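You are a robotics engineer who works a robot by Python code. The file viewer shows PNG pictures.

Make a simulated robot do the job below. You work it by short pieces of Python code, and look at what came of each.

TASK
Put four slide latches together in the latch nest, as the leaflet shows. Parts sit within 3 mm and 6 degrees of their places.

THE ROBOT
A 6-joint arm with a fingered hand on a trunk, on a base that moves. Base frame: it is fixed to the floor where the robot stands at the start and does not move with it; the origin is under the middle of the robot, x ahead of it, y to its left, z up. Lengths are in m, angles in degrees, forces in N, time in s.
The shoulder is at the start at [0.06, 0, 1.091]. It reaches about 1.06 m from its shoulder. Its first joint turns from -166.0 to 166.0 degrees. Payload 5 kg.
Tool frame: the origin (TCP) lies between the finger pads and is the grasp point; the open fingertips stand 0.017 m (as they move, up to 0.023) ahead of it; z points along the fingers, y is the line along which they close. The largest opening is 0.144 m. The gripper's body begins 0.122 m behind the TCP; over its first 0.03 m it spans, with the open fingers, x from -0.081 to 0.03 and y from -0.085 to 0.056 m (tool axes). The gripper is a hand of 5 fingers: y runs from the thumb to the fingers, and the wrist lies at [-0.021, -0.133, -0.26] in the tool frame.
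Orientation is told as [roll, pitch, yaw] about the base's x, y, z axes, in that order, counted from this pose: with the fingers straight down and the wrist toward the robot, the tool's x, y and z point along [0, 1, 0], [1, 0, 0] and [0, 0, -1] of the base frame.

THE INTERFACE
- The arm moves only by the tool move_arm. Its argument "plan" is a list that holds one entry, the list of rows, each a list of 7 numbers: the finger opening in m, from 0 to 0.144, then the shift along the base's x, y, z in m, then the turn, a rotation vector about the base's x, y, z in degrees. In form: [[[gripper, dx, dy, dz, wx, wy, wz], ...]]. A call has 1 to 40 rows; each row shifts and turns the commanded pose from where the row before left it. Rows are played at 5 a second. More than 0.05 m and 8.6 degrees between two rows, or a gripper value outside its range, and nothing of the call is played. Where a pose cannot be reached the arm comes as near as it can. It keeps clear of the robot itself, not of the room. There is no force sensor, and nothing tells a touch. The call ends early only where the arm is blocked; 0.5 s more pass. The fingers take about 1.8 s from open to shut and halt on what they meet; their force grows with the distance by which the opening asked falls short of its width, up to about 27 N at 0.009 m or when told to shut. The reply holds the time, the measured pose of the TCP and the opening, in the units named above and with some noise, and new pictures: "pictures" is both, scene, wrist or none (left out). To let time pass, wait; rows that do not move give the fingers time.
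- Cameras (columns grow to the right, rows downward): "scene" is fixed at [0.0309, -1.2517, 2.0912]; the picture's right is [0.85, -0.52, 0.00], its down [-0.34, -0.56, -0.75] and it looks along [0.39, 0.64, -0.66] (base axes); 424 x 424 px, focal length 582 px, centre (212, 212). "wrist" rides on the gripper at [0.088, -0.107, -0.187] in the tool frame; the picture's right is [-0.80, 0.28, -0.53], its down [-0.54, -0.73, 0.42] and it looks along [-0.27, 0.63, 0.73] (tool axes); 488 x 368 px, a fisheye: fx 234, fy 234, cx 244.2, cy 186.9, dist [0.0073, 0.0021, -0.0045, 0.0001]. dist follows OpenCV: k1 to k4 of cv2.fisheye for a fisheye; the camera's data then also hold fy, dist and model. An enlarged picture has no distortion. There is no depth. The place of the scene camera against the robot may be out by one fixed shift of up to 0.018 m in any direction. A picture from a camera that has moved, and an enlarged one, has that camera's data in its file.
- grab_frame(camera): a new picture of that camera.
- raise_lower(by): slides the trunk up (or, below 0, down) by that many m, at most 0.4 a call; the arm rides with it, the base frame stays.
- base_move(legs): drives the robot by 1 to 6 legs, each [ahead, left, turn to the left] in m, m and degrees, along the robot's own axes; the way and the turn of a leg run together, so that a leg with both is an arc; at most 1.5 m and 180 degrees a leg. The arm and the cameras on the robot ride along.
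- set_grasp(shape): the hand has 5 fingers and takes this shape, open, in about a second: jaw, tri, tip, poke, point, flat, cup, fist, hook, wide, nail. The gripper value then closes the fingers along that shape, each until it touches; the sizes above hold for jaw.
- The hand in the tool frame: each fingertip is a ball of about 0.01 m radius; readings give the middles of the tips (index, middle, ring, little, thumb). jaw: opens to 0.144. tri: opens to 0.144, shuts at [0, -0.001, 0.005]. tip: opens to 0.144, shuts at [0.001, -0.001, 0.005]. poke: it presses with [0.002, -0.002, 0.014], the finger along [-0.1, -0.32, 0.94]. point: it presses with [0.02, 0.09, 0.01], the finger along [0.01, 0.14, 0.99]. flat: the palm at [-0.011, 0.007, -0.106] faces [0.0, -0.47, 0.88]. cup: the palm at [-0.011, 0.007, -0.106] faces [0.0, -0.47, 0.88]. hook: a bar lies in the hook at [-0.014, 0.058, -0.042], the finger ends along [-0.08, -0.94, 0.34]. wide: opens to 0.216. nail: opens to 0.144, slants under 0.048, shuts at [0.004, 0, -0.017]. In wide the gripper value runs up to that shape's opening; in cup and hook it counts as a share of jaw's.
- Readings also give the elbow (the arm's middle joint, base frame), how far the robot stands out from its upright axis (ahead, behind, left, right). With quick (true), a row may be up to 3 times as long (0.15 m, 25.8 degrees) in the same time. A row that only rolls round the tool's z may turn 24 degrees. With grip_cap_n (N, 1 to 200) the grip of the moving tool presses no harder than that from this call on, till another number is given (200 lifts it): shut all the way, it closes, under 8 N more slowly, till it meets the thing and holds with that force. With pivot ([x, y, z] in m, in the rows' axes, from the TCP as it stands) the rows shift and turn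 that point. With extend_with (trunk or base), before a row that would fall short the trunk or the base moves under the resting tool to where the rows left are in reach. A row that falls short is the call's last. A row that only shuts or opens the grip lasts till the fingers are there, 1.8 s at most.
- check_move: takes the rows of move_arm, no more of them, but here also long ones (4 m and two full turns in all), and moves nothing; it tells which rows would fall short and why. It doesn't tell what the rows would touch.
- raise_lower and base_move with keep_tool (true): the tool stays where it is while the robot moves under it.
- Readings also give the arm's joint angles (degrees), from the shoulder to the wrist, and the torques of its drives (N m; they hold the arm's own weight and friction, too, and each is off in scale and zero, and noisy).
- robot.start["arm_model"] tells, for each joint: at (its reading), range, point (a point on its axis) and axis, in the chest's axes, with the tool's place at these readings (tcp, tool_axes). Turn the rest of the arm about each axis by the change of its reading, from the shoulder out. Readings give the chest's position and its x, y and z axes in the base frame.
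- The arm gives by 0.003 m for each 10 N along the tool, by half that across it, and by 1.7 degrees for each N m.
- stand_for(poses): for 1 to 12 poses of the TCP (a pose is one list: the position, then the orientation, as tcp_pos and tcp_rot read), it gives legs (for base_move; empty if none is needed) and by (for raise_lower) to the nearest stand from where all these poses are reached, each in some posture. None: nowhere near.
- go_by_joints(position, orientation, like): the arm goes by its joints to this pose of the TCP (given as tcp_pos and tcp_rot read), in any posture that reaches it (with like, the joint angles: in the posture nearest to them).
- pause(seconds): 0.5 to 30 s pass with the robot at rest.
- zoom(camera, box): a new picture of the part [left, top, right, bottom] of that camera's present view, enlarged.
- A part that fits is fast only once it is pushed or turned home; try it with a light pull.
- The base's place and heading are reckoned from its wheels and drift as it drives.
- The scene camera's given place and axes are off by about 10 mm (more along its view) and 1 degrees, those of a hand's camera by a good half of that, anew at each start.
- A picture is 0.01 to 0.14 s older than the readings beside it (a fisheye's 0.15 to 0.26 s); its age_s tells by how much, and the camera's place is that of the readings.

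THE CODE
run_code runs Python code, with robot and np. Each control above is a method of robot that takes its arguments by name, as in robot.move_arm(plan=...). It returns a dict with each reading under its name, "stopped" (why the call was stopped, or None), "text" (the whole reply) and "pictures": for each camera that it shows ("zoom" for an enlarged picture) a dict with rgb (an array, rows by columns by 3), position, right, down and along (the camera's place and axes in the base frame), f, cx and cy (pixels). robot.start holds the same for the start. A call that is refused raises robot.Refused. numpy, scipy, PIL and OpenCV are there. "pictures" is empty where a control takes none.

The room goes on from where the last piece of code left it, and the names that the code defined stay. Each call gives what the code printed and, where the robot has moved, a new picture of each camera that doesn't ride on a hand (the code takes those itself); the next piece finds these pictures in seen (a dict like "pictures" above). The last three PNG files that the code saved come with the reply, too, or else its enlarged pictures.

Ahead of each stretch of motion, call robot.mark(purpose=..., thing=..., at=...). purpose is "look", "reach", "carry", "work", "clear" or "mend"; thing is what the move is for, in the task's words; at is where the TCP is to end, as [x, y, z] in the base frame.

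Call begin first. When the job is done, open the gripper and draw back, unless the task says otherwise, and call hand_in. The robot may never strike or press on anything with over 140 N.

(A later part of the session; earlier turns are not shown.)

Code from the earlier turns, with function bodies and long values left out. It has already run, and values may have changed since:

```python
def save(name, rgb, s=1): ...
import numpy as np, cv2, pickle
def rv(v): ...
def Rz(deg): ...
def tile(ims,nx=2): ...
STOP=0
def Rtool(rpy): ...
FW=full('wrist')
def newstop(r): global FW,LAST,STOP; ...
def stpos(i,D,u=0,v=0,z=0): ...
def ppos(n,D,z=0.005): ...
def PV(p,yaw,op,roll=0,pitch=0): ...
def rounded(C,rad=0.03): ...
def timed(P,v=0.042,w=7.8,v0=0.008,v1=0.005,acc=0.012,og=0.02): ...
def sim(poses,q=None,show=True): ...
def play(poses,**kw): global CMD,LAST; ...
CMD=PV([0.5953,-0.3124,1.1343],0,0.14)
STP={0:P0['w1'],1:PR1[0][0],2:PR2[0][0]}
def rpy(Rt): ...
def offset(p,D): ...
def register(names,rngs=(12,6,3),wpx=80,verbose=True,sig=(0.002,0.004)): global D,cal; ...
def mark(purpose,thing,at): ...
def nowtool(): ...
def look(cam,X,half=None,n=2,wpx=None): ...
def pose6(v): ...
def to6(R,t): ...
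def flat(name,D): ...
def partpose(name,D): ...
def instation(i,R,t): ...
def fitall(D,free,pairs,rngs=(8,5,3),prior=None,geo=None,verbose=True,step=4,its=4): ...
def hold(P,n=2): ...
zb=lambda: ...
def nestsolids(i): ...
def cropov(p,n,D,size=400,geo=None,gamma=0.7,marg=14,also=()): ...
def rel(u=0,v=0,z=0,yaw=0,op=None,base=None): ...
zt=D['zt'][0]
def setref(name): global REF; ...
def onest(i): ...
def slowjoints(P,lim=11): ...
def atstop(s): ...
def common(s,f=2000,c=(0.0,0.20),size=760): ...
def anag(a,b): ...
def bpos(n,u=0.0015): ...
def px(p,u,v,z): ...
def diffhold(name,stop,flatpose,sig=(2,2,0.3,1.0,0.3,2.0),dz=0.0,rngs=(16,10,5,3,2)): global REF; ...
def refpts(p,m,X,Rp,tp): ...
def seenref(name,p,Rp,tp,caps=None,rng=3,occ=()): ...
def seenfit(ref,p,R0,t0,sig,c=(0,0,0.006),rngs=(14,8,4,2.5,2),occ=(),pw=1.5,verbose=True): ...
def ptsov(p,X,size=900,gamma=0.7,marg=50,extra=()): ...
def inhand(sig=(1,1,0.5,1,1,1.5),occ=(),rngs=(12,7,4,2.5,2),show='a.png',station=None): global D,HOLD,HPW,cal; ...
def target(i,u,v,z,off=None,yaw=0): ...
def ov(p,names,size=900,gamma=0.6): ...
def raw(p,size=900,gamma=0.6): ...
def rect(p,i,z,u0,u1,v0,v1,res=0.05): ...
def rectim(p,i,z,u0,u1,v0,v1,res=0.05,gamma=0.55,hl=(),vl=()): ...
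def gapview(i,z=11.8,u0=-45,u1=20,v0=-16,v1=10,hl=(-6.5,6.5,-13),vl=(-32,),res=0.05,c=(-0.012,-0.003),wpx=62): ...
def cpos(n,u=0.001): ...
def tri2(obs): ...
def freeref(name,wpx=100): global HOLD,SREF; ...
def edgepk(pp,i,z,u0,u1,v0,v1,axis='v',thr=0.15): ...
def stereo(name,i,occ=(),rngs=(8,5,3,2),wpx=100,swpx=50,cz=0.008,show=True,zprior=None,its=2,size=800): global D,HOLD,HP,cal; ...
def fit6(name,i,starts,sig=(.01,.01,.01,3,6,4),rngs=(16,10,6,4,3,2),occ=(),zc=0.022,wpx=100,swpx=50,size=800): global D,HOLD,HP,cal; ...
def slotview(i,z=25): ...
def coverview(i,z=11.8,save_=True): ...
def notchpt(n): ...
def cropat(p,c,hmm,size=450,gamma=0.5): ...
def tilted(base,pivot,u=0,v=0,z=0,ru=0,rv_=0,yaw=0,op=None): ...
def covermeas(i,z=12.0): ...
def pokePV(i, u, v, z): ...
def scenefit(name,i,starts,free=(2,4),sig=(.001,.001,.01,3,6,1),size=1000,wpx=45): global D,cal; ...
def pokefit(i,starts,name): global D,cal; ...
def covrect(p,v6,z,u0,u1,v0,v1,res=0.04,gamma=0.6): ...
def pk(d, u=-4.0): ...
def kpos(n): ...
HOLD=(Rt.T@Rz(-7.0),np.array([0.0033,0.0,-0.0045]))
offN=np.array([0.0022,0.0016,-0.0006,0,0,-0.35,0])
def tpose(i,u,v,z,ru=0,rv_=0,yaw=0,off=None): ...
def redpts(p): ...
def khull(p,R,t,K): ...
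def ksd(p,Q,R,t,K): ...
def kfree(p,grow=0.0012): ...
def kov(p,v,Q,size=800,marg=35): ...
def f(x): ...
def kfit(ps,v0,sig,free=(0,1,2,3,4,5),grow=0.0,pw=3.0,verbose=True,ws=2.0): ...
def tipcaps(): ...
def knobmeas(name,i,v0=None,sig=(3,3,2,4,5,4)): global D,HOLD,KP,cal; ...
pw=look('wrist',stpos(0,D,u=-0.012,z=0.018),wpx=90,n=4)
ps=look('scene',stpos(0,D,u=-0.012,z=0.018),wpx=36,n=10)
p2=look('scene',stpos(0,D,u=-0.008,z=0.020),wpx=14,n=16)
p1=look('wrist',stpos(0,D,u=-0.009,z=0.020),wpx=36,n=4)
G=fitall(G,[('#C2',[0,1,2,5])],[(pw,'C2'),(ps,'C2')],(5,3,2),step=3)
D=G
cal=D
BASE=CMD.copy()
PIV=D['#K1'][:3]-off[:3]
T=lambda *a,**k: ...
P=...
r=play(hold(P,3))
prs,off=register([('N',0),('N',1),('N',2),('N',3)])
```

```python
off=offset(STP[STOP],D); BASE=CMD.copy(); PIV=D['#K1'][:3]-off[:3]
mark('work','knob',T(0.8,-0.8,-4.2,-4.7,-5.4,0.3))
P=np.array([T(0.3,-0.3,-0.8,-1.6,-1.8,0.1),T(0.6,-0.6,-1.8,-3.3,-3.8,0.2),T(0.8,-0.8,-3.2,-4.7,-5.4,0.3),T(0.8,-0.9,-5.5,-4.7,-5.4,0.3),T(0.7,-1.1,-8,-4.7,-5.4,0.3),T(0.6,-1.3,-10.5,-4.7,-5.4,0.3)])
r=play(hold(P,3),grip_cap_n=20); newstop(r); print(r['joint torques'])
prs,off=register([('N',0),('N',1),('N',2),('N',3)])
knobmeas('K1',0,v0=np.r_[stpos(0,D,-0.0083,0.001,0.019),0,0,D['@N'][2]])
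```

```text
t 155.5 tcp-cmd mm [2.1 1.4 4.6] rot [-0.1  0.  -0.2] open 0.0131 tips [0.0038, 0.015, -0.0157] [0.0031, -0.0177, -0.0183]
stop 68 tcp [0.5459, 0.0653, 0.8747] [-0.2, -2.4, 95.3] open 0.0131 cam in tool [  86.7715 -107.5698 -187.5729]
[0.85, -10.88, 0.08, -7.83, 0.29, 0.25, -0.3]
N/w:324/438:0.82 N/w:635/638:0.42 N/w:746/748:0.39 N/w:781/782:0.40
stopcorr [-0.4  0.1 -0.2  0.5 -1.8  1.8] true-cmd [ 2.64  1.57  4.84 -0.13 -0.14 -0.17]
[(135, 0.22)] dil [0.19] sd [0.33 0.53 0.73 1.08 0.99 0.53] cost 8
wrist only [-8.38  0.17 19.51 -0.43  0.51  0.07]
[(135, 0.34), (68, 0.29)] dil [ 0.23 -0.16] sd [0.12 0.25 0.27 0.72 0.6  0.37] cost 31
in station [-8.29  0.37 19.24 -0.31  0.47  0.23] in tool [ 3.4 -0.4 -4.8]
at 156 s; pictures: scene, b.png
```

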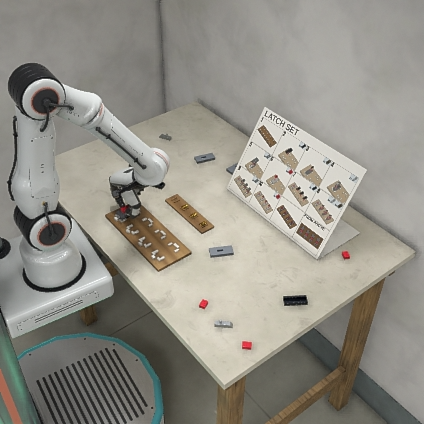

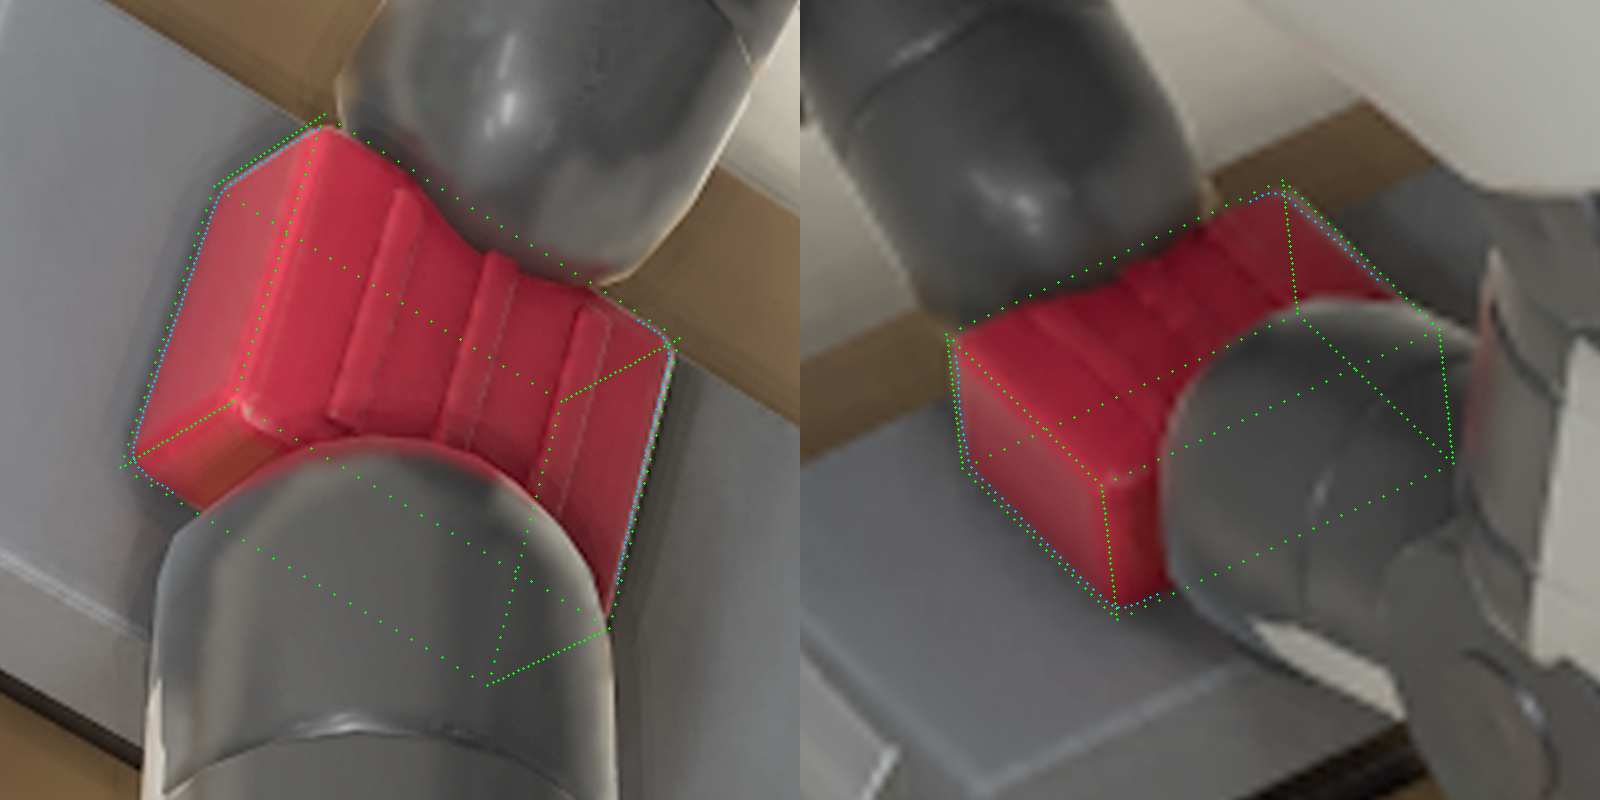

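```python
def liftview(i):
    pw=look('wrist',stpos(i,D,u=-0.022,v=-0.004,z=0.012),wpx=70,n=4); ps=look('scene',stpos(i,D,u=-0.015,v=-0.003,z=0.012),wpx=30,n=14)
    for nm,pp in (('w',pw),('s',ps)):
        print(nm,'cover far top',edgepk(pp,i,18.3,-32,-26,12,22,thr=0.4),'cover near bottom',edgepk(pp,i,8.1,-32,-24,-20,-11,thr=0.3),'housing bottom',edgepk(pp,i,0,-17,-12,-16,-8,thr=0.3))
    return pw,ps
pw0,ps0=liftview(0)
PRESS=CMD.copy()
P=np.array([rel(0,0.2,3,base=PRESS),rel(0,0.4,5.5,base=PRESS),rel(0,0.4,7.2,base=PRESS),rel(0,0.4,8.6,base=PRESS)])
r=play(hold(P,3)); newstop(r); print(r['joint torques'])
prs,off=register([('N',0),('N',1),('N',2),('N',3)])
pw1,ps1=liftview(0)
knobmeas('K1',0,v0=np.r_[stpos(0,D,-0.0083,0.0005,0.021),0,0,D['@N'][2]])
save('a.png',np.vstack([rectim(pp,0,0,-52,12,-24,42,0.09,hl=(-13,)) for pp in (ps0,ps1)]).copy())
```

```text
w cover far top [(16.35, 0.54)] cover near bottom [(-15.85, 0.14), (-16.6, 0.15), (-17.6, 0.14)] housing bottom [(-11.15, 1.04), (-12.35, 0.48)]
s cover far top [(16.25, 0.17)] cover near bottom [(-15.45, 0.33), (-16.8, 0.5)] housing bottom [(-9.05, 0.22), (-10.1, 0.17), (-12.25, 0.2)]
t 157.0 tcp-cmd mm [ 1.4  0.8 -2.7] rot [ 0.   0.1 -0.1] open 0.0113 tips [0.0038, 0.015, -0.0157] [0.0031, -0.0177, -0.0183]
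stop 69 tcp [0.5451, 0.0651, 0.876] [-0.1, -2.3, 95.4] open 0.0113 cam in tool [  86.8731 -107.467  -187.6158]
[1.03, -14.15, -0.15, -11.05, 1.47, 2.02, -0.06]
N/w:342/445:0.66 N/w:646/647:0.41 N/w:754/760:0.25 N/w:775/780:0.36
stopcorr [-0.1  0.1  1.2 -2.1  0.4  1.9] true-cmd [ 1.75  1.19 -1.04  0.08 -0.09 -0.12]
w cover far top [(16.85, 0.51)] cover near bottom [(-15.0, 0.14), (-15.3, 0.13), (-15.85, 0.19), (-16.35, 0.15), (-17.35, 0.17)] housing bottom [(-10.95, 1.06), (-11.95, 0.36)]
s cover far top [(17.0, 0.18)] cover near bottom [(-14.95, 0.34), (-16.8, 0.52)] housing bottom [(-8.4, 0.25), (-9.3, 0.11), (-11.5, 0.17)]
[(132, 0.26)] dil [0.13] sd [0.32 0.54 0.74 1.2  0.97 0.55] cost 10
wrist only [-9.11  0.26 21.26 -0.21 -1.57  0.47]
[(132, 0.36), (68, 0.22)] dil [ 0.14 -0.14] sd [0.12 0.25 0.26 0.77 0.6  0.37] cost 29
in station [-9.01  0.48 21.    0.1  -1.7   0.73] in tool [ 3.2 -0.5 -3.8]
at 157 s; pictures: scene, b.png, a.png
```

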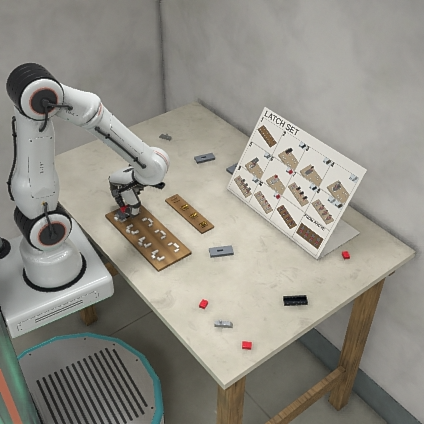

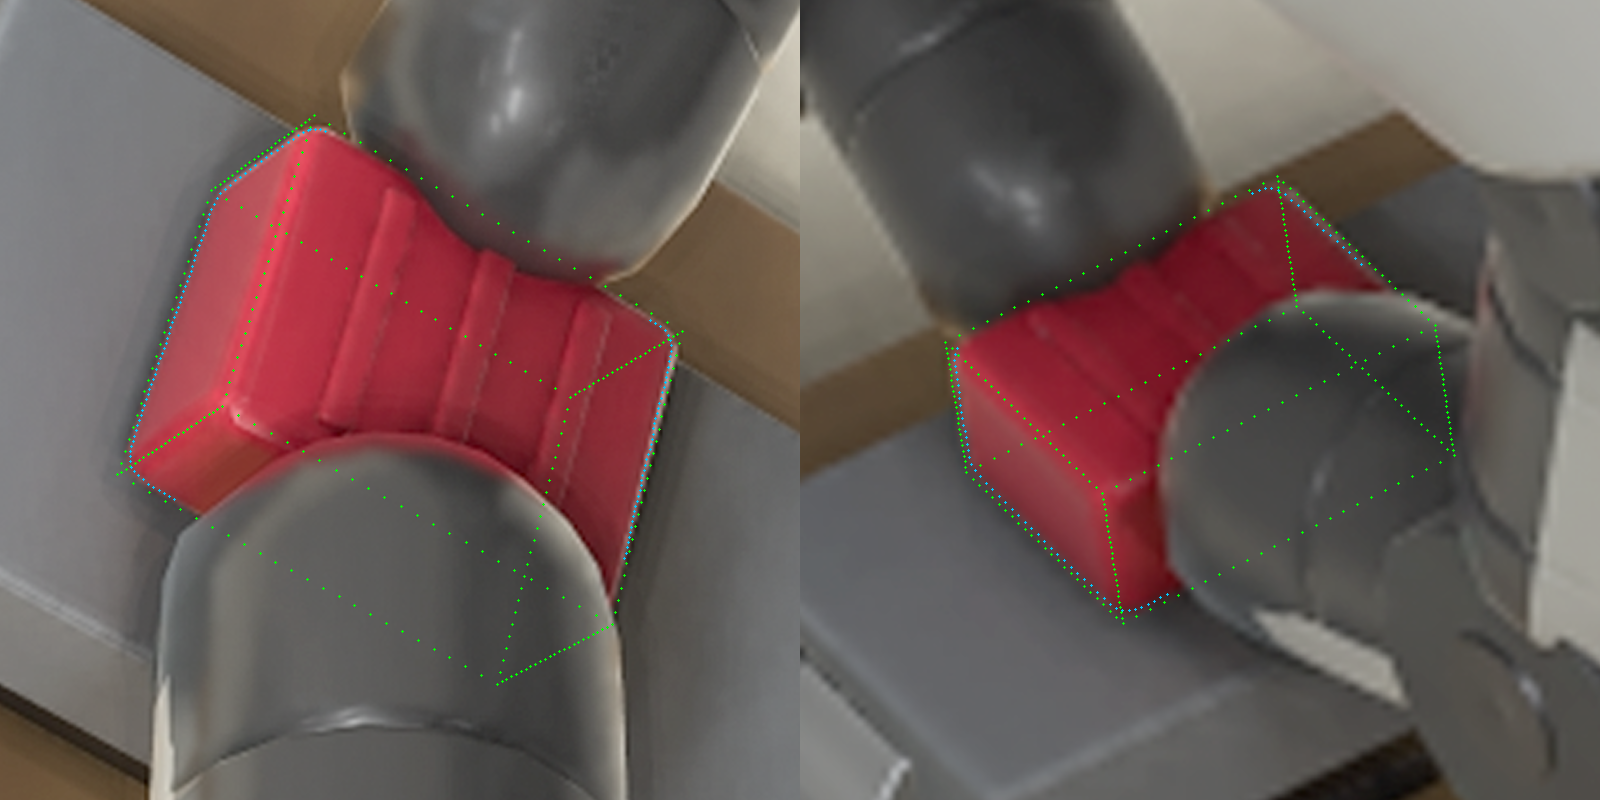

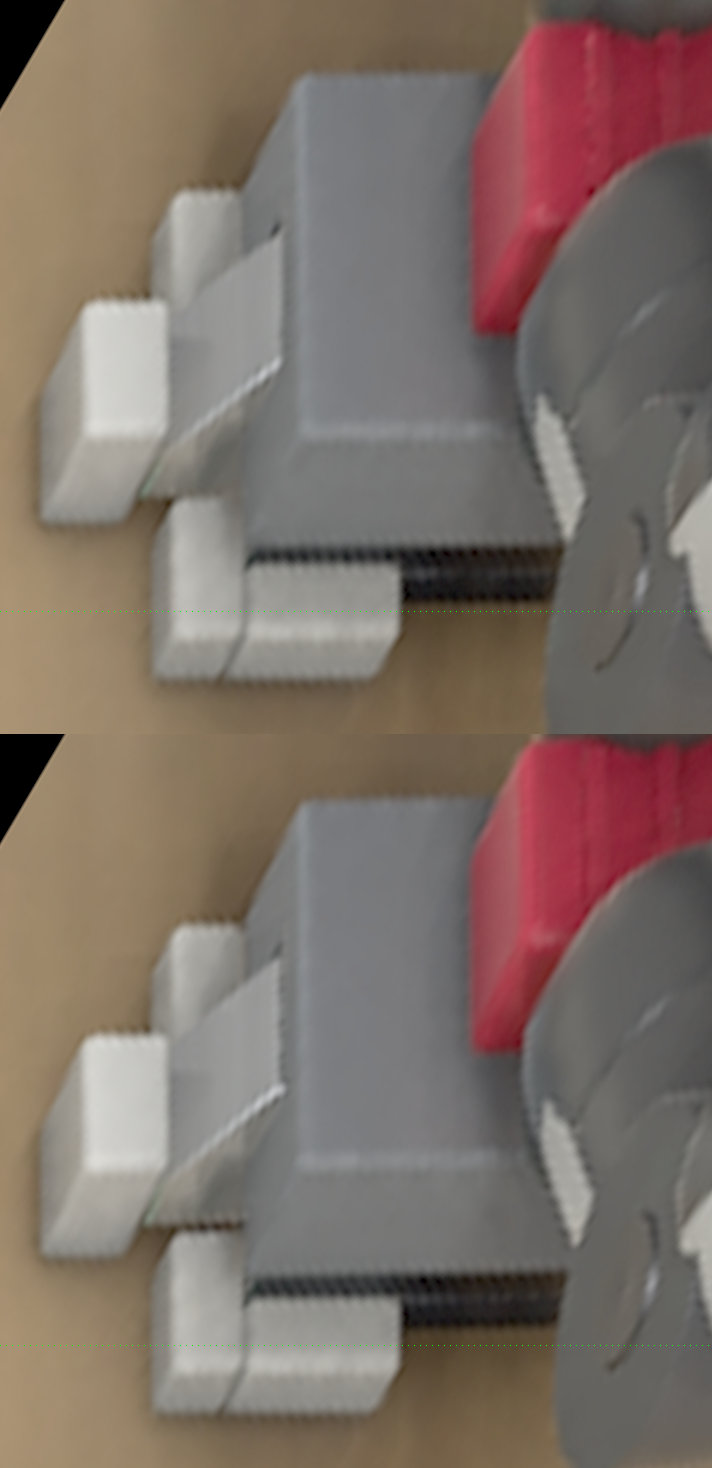

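```python
P=np.array([rel(0.5,0.3,9.7,base=PRESS),rel(0.8,0.2,10.8,base=PRESS)])
r=play(hold(P,3)); newstop(r); print(r['joint torques'])
prs,off=register([('N',0),('N',1),('N',2),('N',3)])
pw2,ps2=liftview(0)
knobmeas('K1',0)
save('a.png',np.vstack([rectim(pp,0,0,-52,12,-24,46,0.09,hl=(-13,)) for pp in (ps0,ps2)]).copy())
```

```text
t 158.1 tcp-cmd mm [-0.   0.7 -1.7] rot [ 0.   0.1 -0.1] open 0.0113 tips [0.0038, 0.015, -0.0157] [0.0031, -0.0177, -0.0183]
stop 70 tcp [0.5445, 0.0649, 0.8792] [-0.1, -2.3, 95.4] open 0.0113 cam in tool [  86.6654 -107.4064 -187.1126]
[0.92, -14.11, -0.12, -10.99, 1.55, 1.95, -0.06]
N/w:359/450:0.66 N/w:656/657:0.40 N/w:771/774:0.36 N/w:777/780:0.38
stopcorr [-0.1 -0.1  0.3  1.9 -0.9  0.9] true-cmd [ 1.09  1.35 -0.96 -0.09 -0.2  -0.11]
w cover far top [(17.95, 0.47)] cover near bottom [(-14.5, 1.08), (-15.25, 1.32)] housing bottom [(-10.05, 0.96)]
s cover far top [(18.45, 0.19)] cover near bottom [(-13.6, 0.36), (-15.2, 0.24), (-16.05, 0.26), (-16.85, 0.55)] housing bottom [(-8.45, 0.08), (-9.65, 0.15)]
[(131, 0.25)] dil [0.11] sd [0.33 0.54 0.73 1.21 1.   0.56] cost 9
wrist only [-8.98  0.26 23.59  0.06 -1.82  0.55]
[(131, 0.5), (67, 0.31)] dil [0.23 0.01] sd [0.12 0.26 0.27 0.79 0.62 0.38] cost 40
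in station [-8.86  0.56 23.14 -0.07 -1.51  0.66] in tool [ 3.2 -0.4 -3.7]
at 158 s; pictures: scene, b.png, a.png
```

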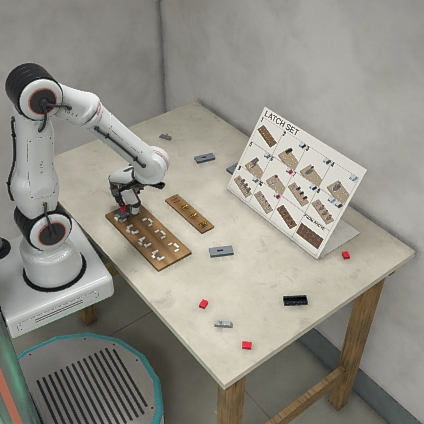

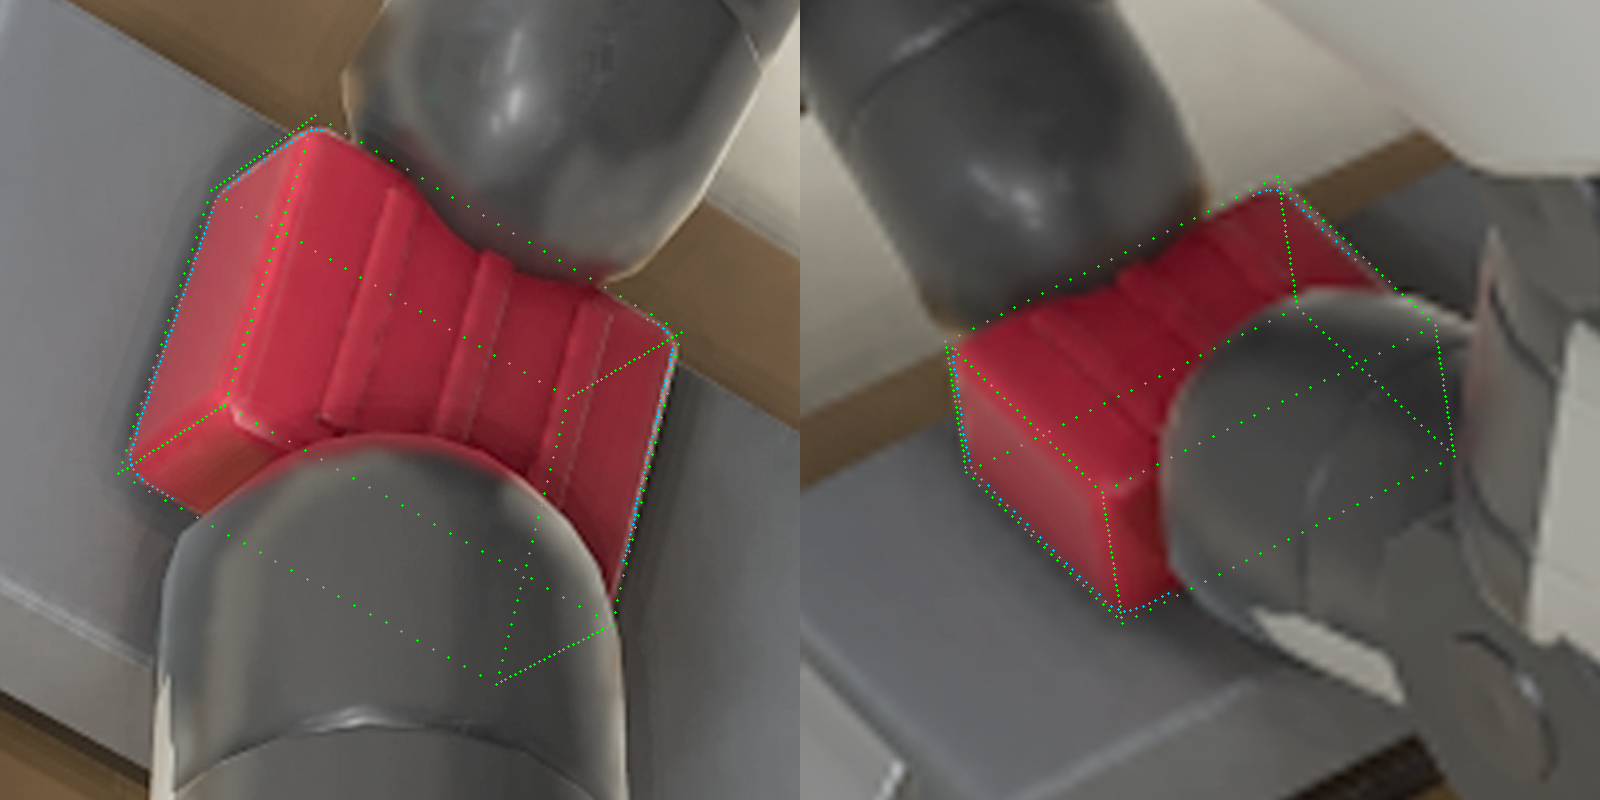

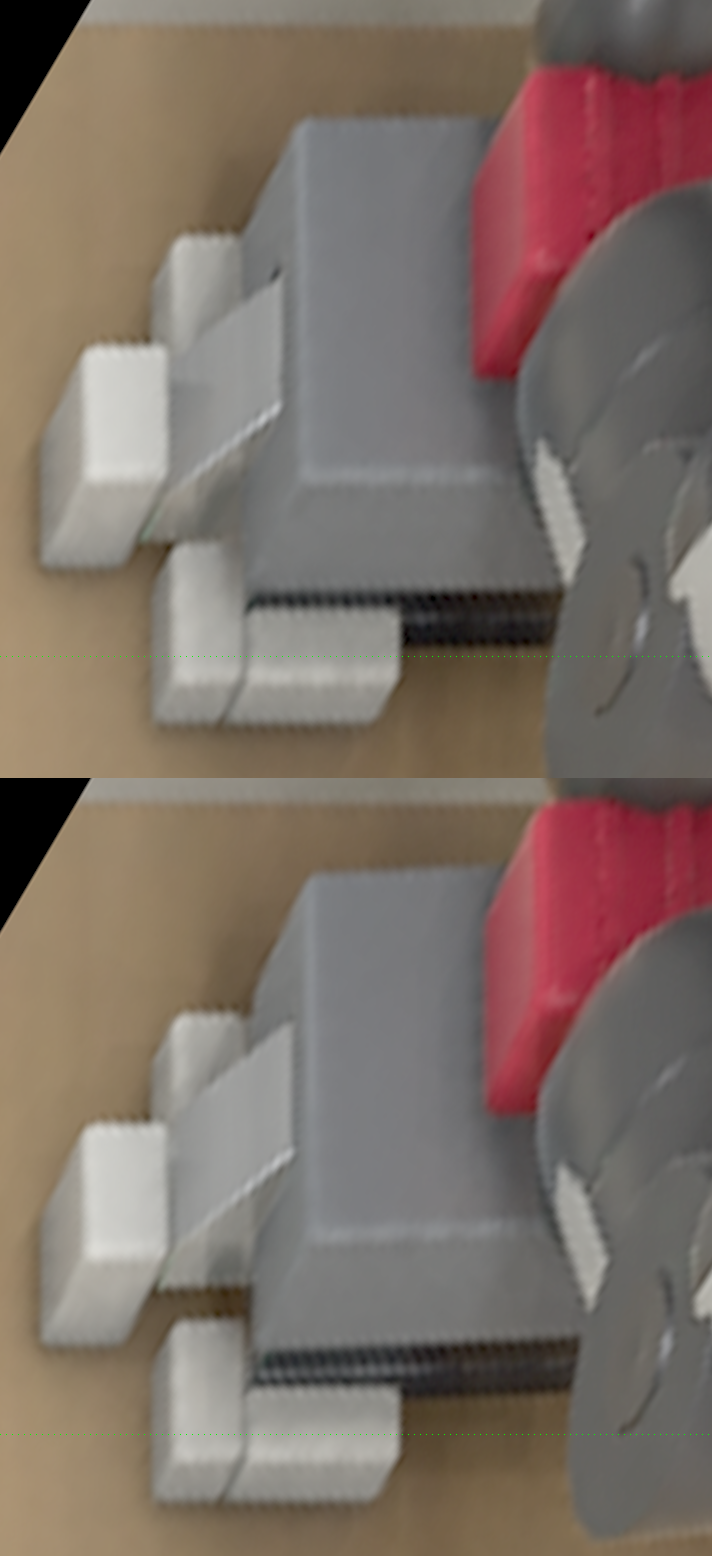

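```python
mark('clear','knob',rel(0,0,30,base=PRESS))
P=np.array([rel(0.7,0.1,8.6,base=PRESS),rel(0.5,0,6.4,base=PRESS),rel(0.4,0,4.8,base=PRESS),rel(0.4,0,4.8,op=0.026,base=PRESS),rel(0.4,0,4.8,op=0.026,base=PRESS)])
r=play(hold(P,1)); newstop(r); print(r['joint torques'])
prs,off=register([('N',0),('N',1),('N',2),('N',3)])
pw2,ps2=liftview(0)
knobmeas('K1',0,v0=np.r_[stpos(0,D,-0.0083,0.0005,0.019),0,0,D['@N'][2]])
def hpos(n,u=0.0015): return ppos(n,D,0)+Rz(D['@'+n][2])@np.array([u,0,0])
def tiltY(g,a):   # lean the tool about its closing line
    R=Rtool(g[3:6])@rv([0,np.radians(a),0]); e=rpy(R); h=g.copy(); e[2]=g[5]+(e[2]-g[5]+180)%360-180; h[3:6]=e; return h
for n in ('H2','H1','H4','B1','B2','B4'):
    for a in (0,):
        yaw=(D['@'+n][2]+90+180)%360-180; g=tiltY(PV([*hpos(n)[:2],zt-0.004],yaw,0.03),a)
        P=timed(rounded([CMD,rel(0,0,60),PV([*g[:2],zt+0.06],yaw,0.03),g],0.03),v=0.01,w=2); Q,e=sim(P,show=False); print(n,a,round(yaw),np.round(Q[-1]),round(e,1),'min q5',np.abs(Q[:,4]).min().round())
```

```text
t 160.6 tcp-cmd mm [-0.2  1.  -0.3] rot [ 0.   0.1 -0.1] open 0.0294 tips [0.0026, 0.0233, -0.016] [0.0025, -0.0264, -0.0177]
stop 71 tcp [0.544, 0.065, 0.8746] [-0.1, -2.3, 95.4] open 0.0294 cam in tool [  87.1178 -107.9134 -188.4348]
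[0.93, -13.94, -0.3, -10.1, 1.17, 1.65, -0.07]
N/w:311/465:0.88 N/w:611/642:0.40 N/w:742/758:0.31 N/w:774/780:0.35
stopcorr [ 0.2  0.7 -0.6 -1.5 -1.   1.8] true-cmd [ 0.71  1.18  0.3  -0.01  0.02 -0.13]
w cover far top [(16.0, 0.51)] cover near bottom [(-11.55, 0.21), (-16.2, 0.25), (-17.3, 0.15), (-18.35, 0.14)] housing bottom [(-12.0, 0.98), (-12.75, 0.36)]
s cover far top [(16.1, 0.17)] cover near bottom [(-15.95, 0.43), (-16.8, 0.57)] housing bottom [(-8.15, 0.11), (-8.65, 0.11), (-9.45, 0.13), (-10.35, 0.07), (-12.6, 0.16)]
[(236, 0.18)] dil [0.33] sd [0.31 0.49 0.7  0.85 0.67 0.44] cost 14
wrist only [-8.33 -0.32 19.96  1.51  0.17  0.52]
[(236, 0.46), (110, 0.3)] dil [ 0.03 -0.07] sd [0.08 0.14 0.15 0.55 0.42 0.32] cost 83
in station [-8.87 -0.92 20.77  0.58  0.39  0.67] in tool [ 2.4 -1.5 -6.1]
H2 0 31 [ -26.   13.  133.  136.    6. -143.] 0.0 min q5 4.0
H1 0 53 [ -34.   21.  122.   78.   13. -100.] 0.0 min q5 13.0
H4 0 62 [  47.   59.   55.    5.   98. -149.] 0.0 min q5 61.0
B1 0 30 [-38.  46.  79. -21.  22.  15.] 0.0 min q5 20.0
B2 0 42 [-31.  24. 116.  64.   8. -76.] 0.0 min q5 8.0
B4 0 -126 [ 33.  22. 121. -66.  61. 113.] 67.8 min q5 25.0
at 161 s; pictures: scene, b.png
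```

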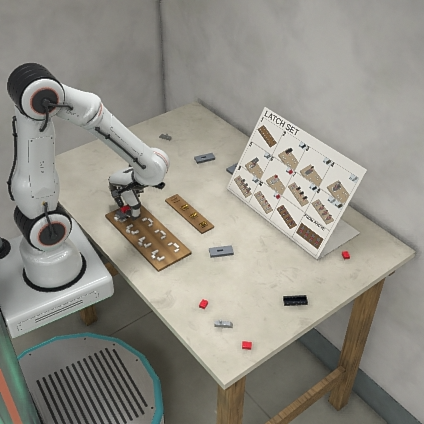

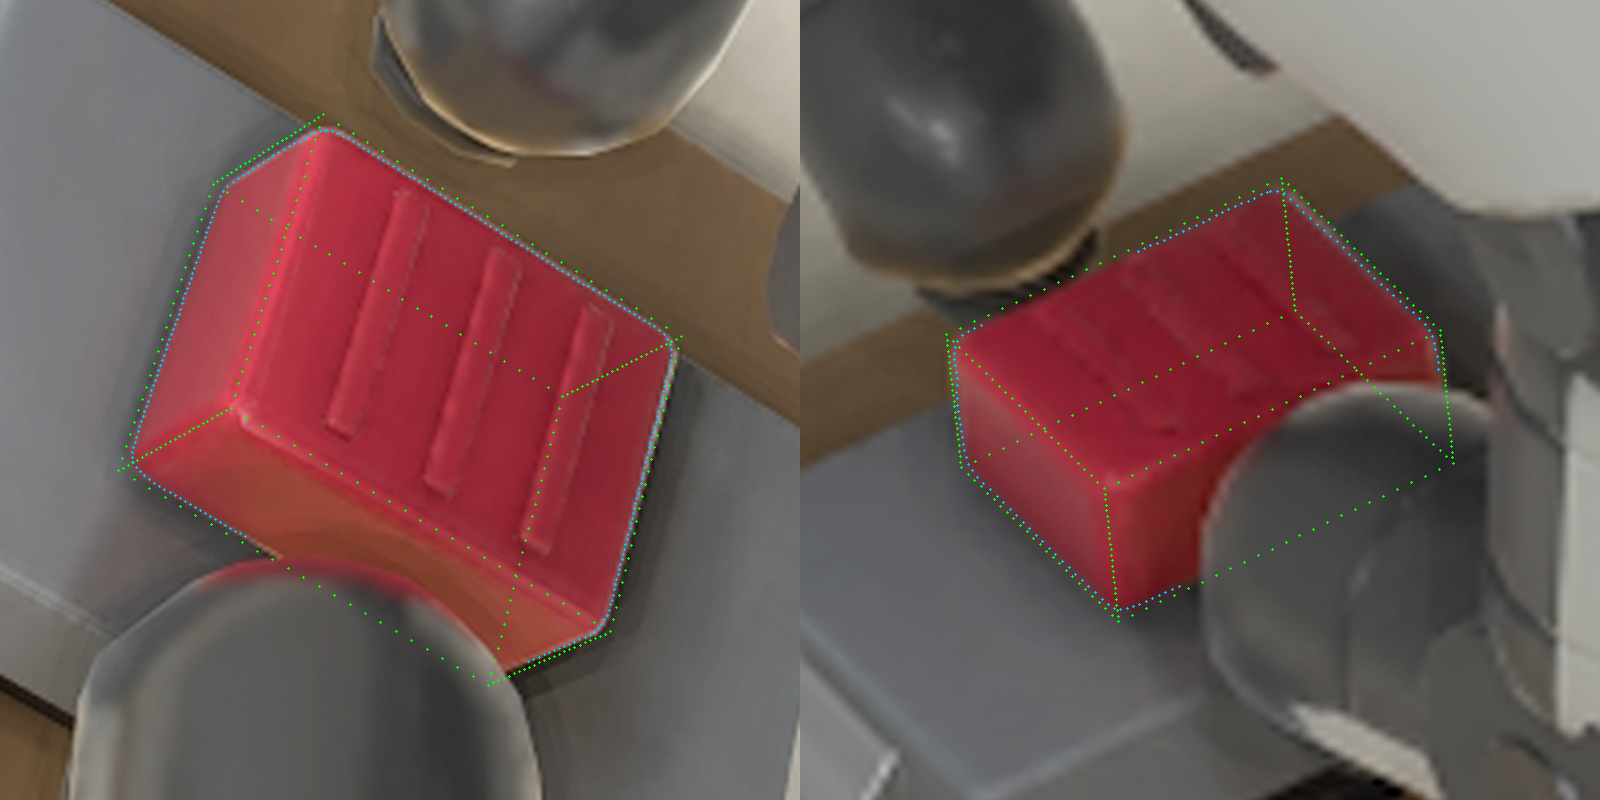

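```python
import glob
import inspect
import re
src={}
for f in sorted(glob.glob('lib*.py'),key=lambda s:int(re.sub(r'\D','',s) or 0)):
    t=open(f).read()
    for m in re.finditer(r'^def (\w+)\(.*?(?=^\S|\Z)',t,flags=re.S|re.M):
        pass
    import ast
    tr=ast.parse(t)
    for n in tr.body:
        if isinstance(n,ast.FunctionDef): src[n.name]=ast.get_source_segment(t,n)
def S(*ns):
    for n in ns: print(src.get(n,'# no src '+n))
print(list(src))
S('PV','play','hold','chk','sim','timed','rounded','bez','gripsteps','slowjoints','travel','carry','insert','rel','tilted','tiltY','mark','graspPV','hpos','bpos','cpos','kpos','target','tpose','correction')
```

```text
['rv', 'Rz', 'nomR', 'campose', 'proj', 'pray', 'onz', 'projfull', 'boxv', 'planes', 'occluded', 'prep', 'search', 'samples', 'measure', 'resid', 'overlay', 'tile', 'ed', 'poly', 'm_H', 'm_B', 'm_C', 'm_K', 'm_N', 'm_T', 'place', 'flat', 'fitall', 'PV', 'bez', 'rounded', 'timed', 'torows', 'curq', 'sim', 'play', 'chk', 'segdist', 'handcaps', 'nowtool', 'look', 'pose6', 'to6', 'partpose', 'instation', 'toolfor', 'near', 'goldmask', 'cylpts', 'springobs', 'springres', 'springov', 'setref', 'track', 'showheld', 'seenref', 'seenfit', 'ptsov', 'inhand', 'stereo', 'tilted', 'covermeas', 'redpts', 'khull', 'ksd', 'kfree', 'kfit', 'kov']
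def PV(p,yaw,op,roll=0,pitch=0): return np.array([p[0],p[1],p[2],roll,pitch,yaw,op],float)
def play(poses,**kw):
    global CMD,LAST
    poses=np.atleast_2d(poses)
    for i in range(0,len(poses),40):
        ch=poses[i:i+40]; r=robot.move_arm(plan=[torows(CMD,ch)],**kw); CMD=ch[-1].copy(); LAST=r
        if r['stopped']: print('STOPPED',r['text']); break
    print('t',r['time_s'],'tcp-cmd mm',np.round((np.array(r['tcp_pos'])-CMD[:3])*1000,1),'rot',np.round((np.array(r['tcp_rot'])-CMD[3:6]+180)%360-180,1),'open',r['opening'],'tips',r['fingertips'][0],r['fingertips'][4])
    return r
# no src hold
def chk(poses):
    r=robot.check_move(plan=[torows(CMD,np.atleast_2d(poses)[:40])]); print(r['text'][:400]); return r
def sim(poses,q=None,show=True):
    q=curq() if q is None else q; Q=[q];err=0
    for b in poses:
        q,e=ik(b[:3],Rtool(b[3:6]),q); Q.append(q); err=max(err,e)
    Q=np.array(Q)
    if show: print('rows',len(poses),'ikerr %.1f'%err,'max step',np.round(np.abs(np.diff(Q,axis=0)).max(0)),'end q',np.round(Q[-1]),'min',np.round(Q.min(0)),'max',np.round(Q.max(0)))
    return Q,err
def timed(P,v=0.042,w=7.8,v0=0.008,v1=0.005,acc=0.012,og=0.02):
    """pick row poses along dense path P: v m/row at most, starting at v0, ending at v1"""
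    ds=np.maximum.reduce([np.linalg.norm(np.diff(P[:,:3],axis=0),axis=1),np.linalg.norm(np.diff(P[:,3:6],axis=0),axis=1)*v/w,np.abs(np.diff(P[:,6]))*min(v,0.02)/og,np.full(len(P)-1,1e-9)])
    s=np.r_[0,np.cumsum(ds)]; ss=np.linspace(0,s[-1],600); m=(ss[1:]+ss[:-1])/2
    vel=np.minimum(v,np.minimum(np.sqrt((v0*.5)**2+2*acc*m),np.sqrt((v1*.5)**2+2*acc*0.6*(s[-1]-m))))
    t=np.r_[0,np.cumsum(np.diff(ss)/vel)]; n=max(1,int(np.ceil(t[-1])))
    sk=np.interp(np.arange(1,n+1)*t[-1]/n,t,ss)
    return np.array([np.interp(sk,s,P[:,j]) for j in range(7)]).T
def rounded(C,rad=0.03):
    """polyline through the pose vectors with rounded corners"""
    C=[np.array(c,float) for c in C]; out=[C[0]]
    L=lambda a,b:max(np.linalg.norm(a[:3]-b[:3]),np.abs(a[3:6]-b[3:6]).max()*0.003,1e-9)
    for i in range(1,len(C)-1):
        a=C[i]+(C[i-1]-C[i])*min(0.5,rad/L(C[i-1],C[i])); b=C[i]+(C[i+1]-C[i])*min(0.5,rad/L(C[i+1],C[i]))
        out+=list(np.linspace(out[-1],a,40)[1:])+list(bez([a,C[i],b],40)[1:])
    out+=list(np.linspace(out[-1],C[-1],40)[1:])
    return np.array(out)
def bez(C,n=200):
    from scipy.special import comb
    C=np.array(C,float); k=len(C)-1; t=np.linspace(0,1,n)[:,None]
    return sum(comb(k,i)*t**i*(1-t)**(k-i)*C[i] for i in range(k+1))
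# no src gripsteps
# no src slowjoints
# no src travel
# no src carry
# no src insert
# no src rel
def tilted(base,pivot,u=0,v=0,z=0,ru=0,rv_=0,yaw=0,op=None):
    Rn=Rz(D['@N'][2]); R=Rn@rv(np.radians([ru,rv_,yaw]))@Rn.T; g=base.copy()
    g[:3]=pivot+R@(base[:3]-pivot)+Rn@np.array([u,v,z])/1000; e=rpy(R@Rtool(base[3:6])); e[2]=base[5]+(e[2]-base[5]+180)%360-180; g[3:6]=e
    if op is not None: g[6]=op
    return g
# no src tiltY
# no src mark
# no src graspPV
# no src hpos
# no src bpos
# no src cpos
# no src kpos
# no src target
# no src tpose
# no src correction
at 161 s; pictures: none, as the robot has not moved
```

```python
S('newstop','register','localBA','nowtool','offset','look','shot','save','tile','raw','cropov','tipview','freeref','inhand','showheld','held','seated','fit6')
```

```text
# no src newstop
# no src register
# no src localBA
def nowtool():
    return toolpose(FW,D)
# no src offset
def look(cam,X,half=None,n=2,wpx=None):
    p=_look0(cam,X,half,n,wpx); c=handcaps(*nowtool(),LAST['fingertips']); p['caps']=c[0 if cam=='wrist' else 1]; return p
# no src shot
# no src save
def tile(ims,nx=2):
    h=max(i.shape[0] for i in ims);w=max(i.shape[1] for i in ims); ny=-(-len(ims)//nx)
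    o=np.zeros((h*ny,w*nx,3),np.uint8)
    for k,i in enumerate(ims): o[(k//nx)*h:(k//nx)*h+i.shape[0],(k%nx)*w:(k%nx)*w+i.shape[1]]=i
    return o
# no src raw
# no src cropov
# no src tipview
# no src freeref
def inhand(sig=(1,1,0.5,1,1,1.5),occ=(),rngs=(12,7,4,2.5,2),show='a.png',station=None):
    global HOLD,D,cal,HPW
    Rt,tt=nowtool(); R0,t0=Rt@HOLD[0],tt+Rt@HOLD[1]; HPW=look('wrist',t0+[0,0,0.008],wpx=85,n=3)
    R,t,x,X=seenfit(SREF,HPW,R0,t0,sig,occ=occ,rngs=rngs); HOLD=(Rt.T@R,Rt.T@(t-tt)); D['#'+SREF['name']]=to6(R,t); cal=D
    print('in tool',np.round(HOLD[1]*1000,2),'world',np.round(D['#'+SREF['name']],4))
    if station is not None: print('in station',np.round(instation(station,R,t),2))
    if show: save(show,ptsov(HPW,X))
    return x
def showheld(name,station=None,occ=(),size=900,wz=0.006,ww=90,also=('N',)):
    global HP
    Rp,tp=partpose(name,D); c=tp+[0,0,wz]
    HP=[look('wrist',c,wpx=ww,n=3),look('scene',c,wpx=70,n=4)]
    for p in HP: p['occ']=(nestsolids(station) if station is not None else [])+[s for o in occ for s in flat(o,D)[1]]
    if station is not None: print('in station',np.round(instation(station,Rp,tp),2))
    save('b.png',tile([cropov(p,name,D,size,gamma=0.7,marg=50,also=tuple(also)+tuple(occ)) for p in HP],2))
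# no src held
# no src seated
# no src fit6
at 161 s; pictures: none, as the robot has not moved
```

```python
S('gapview','coverview','slotview','liftview','knobmeas','rectim','edgepk','springview','springseat','springcorr','fitspring','stpos','instation','partpose','to6','pose6','traypos')
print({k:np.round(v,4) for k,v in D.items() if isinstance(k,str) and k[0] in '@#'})
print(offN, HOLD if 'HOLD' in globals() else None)
```

```text
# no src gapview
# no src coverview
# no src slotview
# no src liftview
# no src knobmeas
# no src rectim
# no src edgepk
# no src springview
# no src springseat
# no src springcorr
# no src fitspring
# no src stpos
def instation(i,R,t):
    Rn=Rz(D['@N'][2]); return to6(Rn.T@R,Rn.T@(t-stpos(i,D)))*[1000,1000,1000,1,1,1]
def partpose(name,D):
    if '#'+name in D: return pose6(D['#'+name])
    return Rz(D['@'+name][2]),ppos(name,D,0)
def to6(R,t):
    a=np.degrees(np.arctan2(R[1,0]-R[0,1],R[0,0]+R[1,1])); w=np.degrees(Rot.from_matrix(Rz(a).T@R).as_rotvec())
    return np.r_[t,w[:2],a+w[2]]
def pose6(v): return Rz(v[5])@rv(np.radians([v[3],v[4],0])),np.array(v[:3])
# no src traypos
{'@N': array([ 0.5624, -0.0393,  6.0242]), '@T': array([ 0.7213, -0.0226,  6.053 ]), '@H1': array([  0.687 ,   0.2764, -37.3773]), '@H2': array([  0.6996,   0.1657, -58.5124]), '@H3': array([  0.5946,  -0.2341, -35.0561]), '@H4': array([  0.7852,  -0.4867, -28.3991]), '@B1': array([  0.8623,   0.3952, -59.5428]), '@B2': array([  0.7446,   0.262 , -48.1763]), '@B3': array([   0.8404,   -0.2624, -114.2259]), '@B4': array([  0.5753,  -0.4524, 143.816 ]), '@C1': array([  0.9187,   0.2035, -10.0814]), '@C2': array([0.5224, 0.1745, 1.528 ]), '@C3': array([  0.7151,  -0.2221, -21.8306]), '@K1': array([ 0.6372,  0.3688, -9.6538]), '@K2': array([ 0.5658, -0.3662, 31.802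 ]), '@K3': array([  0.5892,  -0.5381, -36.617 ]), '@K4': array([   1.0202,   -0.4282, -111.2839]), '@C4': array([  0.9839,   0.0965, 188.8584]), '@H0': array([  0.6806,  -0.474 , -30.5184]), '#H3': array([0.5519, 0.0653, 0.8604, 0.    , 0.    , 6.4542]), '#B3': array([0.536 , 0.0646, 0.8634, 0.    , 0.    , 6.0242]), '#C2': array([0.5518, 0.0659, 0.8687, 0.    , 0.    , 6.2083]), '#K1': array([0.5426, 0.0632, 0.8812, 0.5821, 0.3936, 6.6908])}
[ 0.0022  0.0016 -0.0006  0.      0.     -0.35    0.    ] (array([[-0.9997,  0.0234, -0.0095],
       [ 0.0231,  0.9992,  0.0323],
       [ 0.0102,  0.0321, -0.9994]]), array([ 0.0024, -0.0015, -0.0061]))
at 161 s; pictures: none, as the robot has not moved
```

```python
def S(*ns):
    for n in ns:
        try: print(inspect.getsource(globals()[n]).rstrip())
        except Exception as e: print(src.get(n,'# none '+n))
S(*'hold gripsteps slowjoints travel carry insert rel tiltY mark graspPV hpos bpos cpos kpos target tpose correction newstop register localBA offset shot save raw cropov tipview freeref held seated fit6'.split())
```

```text
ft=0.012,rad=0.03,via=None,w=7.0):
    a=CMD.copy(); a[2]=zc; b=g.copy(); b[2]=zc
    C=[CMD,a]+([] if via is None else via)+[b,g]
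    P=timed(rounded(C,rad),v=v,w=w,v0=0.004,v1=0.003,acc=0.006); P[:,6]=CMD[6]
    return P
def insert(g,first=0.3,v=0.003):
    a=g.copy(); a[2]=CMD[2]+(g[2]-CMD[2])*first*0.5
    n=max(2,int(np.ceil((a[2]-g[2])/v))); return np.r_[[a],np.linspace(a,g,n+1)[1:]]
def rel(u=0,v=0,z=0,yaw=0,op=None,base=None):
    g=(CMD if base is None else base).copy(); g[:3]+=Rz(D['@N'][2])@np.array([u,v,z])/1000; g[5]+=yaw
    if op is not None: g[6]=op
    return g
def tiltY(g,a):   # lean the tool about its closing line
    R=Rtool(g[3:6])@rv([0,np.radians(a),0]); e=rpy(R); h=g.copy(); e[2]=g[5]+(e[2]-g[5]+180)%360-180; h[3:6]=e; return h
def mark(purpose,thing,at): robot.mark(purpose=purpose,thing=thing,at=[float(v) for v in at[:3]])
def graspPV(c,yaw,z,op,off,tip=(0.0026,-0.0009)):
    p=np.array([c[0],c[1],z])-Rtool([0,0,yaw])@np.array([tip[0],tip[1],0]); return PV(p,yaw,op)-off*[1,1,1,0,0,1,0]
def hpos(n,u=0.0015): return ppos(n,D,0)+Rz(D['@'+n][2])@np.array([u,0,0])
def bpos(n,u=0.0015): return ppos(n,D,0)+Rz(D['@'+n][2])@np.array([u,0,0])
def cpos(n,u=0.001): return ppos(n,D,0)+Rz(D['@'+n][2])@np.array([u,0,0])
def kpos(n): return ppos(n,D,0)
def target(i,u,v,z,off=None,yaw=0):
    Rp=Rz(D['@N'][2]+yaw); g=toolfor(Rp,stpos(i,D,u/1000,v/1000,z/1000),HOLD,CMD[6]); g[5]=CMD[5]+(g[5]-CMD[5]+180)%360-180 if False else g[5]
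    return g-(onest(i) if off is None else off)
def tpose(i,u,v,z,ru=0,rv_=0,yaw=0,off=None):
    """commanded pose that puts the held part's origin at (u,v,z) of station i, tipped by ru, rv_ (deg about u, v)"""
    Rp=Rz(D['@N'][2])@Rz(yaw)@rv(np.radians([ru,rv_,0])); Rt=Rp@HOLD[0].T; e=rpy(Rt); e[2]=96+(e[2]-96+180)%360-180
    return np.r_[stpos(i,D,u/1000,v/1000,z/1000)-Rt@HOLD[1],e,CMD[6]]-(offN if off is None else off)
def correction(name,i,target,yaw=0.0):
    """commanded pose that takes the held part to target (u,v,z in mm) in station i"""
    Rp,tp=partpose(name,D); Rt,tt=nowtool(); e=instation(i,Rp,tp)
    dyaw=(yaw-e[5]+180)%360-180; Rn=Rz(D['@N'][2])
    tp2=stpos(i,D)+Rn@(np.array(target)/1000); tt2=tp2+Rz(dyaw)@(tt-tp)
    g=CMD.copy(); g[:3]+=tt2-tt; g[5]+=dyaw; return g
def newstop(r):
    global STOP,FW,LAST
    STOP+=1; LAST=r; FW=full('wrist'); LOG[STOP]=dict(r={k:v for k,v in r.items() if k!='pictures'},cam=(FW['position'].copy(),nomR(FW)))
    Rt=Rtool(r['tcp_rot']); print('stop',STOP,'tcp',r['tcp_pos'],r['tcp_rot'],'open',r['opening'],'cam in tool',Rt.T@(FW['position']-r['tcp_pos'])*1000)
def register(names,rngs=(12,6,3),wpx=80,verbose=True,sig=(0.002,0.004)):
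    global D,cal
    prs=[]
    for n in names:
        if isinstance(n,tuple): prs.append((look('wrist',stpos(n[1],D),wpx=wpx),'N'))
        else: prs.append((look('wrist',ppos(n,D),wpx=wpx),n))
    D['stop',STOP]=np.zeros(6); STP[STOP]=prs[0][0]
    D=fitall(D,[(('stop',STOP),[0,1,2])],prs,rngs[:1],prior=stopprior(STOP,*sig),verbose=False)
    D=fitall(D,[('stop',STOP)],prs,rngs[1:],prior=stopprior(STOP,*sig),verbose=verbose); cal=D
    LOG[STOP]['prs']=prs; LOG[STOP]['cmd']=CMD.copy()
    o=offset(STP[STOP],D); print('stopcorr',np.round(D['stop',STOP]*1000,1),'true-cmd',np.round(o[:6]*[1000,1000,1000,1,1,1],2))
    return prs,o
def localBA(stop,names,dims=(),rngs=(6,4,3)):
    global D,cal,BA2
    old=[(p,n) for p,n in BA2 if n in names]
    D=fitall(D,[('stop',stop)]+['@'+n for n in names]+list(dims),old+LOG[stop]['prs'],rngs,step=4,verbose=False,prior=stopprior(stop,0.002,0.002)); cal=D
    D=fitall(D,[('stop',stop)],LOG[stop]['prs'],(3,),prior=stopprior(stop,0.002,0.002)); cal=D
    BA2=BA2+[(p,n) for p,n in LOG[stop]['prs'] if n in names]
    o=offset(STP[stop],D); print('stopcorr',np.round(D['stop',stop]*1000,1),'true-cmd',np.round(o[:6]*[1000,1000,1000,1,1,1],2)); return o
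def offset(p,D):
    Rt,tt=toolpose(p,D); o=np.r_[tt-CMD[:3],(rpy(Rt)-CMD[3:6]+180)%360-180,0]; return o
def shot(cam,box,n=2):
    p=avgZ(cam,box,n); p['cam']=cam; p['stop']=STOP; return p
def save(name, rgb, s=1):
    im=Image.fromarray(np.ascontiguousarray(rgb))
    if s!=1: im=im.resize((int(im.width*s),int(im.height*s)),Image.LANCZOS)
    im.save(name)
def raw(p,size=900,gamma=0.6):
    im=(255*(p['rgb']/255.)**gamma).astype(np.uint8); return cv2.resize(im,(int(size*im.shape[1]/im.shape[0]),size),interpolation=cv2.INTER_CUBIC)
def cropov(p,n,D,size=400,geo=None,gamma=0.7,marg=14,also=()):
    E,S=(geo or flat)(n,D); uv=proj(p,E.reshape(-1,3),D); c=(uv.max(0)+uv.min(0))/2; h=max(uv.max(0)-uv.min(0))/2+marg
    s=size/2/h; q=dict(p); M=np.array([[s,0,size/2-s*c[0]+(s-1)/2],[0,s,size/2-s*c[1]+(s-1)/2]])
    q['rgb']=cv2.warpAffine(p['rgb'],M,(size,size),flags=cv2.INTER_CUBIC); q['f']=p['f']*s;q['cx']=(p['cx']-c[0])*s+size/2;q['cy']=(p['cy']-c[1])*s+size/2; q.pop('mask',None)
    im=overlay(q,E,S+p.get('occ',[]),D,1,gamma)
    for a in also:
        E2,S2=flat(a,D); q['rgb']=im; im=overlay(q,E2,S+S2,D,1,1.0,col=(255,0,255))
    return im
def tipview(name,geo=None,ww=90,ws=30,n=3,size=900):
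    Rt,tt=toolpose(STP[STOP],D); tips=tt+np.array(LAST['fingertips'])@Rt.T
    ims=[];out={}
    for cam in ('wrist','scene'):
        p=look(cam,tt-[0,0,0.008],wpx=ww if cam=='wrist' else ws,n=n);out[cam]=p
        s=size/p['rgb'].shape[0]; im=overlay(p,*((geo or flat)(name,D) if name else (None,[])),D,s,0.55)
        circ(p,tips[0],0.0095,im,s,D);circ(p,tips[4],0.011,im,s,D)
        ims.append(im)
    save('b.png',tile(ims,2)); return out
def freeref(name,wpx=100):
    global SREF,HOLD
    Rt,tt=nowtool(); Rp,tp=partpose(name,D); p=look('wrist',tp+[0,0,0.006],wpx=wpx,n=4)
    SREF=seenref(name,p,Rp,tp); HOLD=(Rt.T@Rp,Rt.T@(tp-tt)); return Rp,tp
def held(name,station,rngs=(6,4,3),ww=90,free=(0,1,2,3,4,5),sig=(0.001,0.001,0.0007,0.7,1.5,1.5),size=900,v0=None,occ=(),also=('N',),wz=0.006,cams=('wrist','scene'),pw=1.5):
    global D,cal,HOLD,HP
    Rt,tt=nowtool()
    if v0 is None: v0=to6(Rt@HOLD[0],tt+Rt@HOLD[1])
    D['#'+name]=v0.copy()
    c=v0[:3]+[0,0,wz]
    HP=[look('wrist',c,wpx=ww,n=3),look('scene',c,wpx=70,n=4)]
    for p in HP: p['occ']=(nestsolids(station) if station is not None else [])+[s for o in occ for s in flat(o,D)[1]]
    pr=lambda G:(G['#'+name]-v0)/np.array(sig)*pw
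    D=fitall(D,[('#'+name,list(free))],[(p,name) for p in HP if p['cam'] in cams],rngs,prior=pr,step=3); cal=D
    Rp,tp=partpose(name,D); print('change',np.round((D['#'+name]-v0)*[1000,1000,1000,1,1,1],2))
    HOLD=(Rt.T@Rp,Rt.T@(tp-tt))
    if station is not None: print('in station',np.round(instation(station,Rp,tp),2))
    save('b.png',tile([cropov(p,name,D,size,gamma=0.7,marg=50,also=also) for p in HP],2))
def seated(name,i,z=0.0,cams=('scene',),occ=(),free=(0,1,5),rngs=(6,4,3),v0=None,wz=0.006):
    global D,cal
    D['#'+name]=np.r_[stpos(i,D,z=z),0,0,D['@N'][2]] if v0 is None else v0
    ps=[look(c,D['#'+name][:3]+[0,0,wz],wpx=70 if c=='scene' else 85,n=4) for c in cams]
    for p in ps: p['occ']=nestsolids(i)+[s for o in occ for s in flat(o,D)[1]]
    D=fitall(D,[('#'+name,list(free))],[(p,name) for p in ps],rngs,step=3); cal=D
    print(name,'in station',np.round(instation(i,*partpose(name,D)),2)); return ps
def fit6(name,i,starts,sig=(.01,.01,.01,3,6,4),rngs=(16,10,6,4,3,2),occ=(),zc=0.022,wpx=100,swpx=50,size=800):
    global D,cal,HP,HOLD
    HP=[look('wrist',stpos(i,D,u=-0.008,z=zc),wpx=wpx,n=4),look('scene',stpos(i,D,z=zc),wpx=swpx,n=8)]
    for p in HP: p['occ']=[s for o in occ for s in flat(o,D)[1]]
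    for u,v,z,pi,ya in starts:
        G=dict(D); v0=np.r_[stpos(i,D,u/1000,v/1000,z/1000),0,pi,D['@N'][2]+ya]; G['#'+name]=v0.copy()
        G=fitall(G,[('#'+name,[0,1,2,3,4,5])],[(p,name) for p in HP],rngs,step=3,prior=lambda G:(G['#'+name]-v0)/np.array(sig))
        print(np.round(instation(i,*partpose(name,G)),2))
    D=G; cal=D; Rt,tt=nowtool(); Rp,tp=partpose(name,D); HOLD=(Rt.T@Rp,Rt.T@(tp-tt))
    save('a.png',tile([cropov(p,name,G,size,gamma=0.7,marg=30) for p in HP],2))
at 161 s; pictures: none, as the robot has not moved
```

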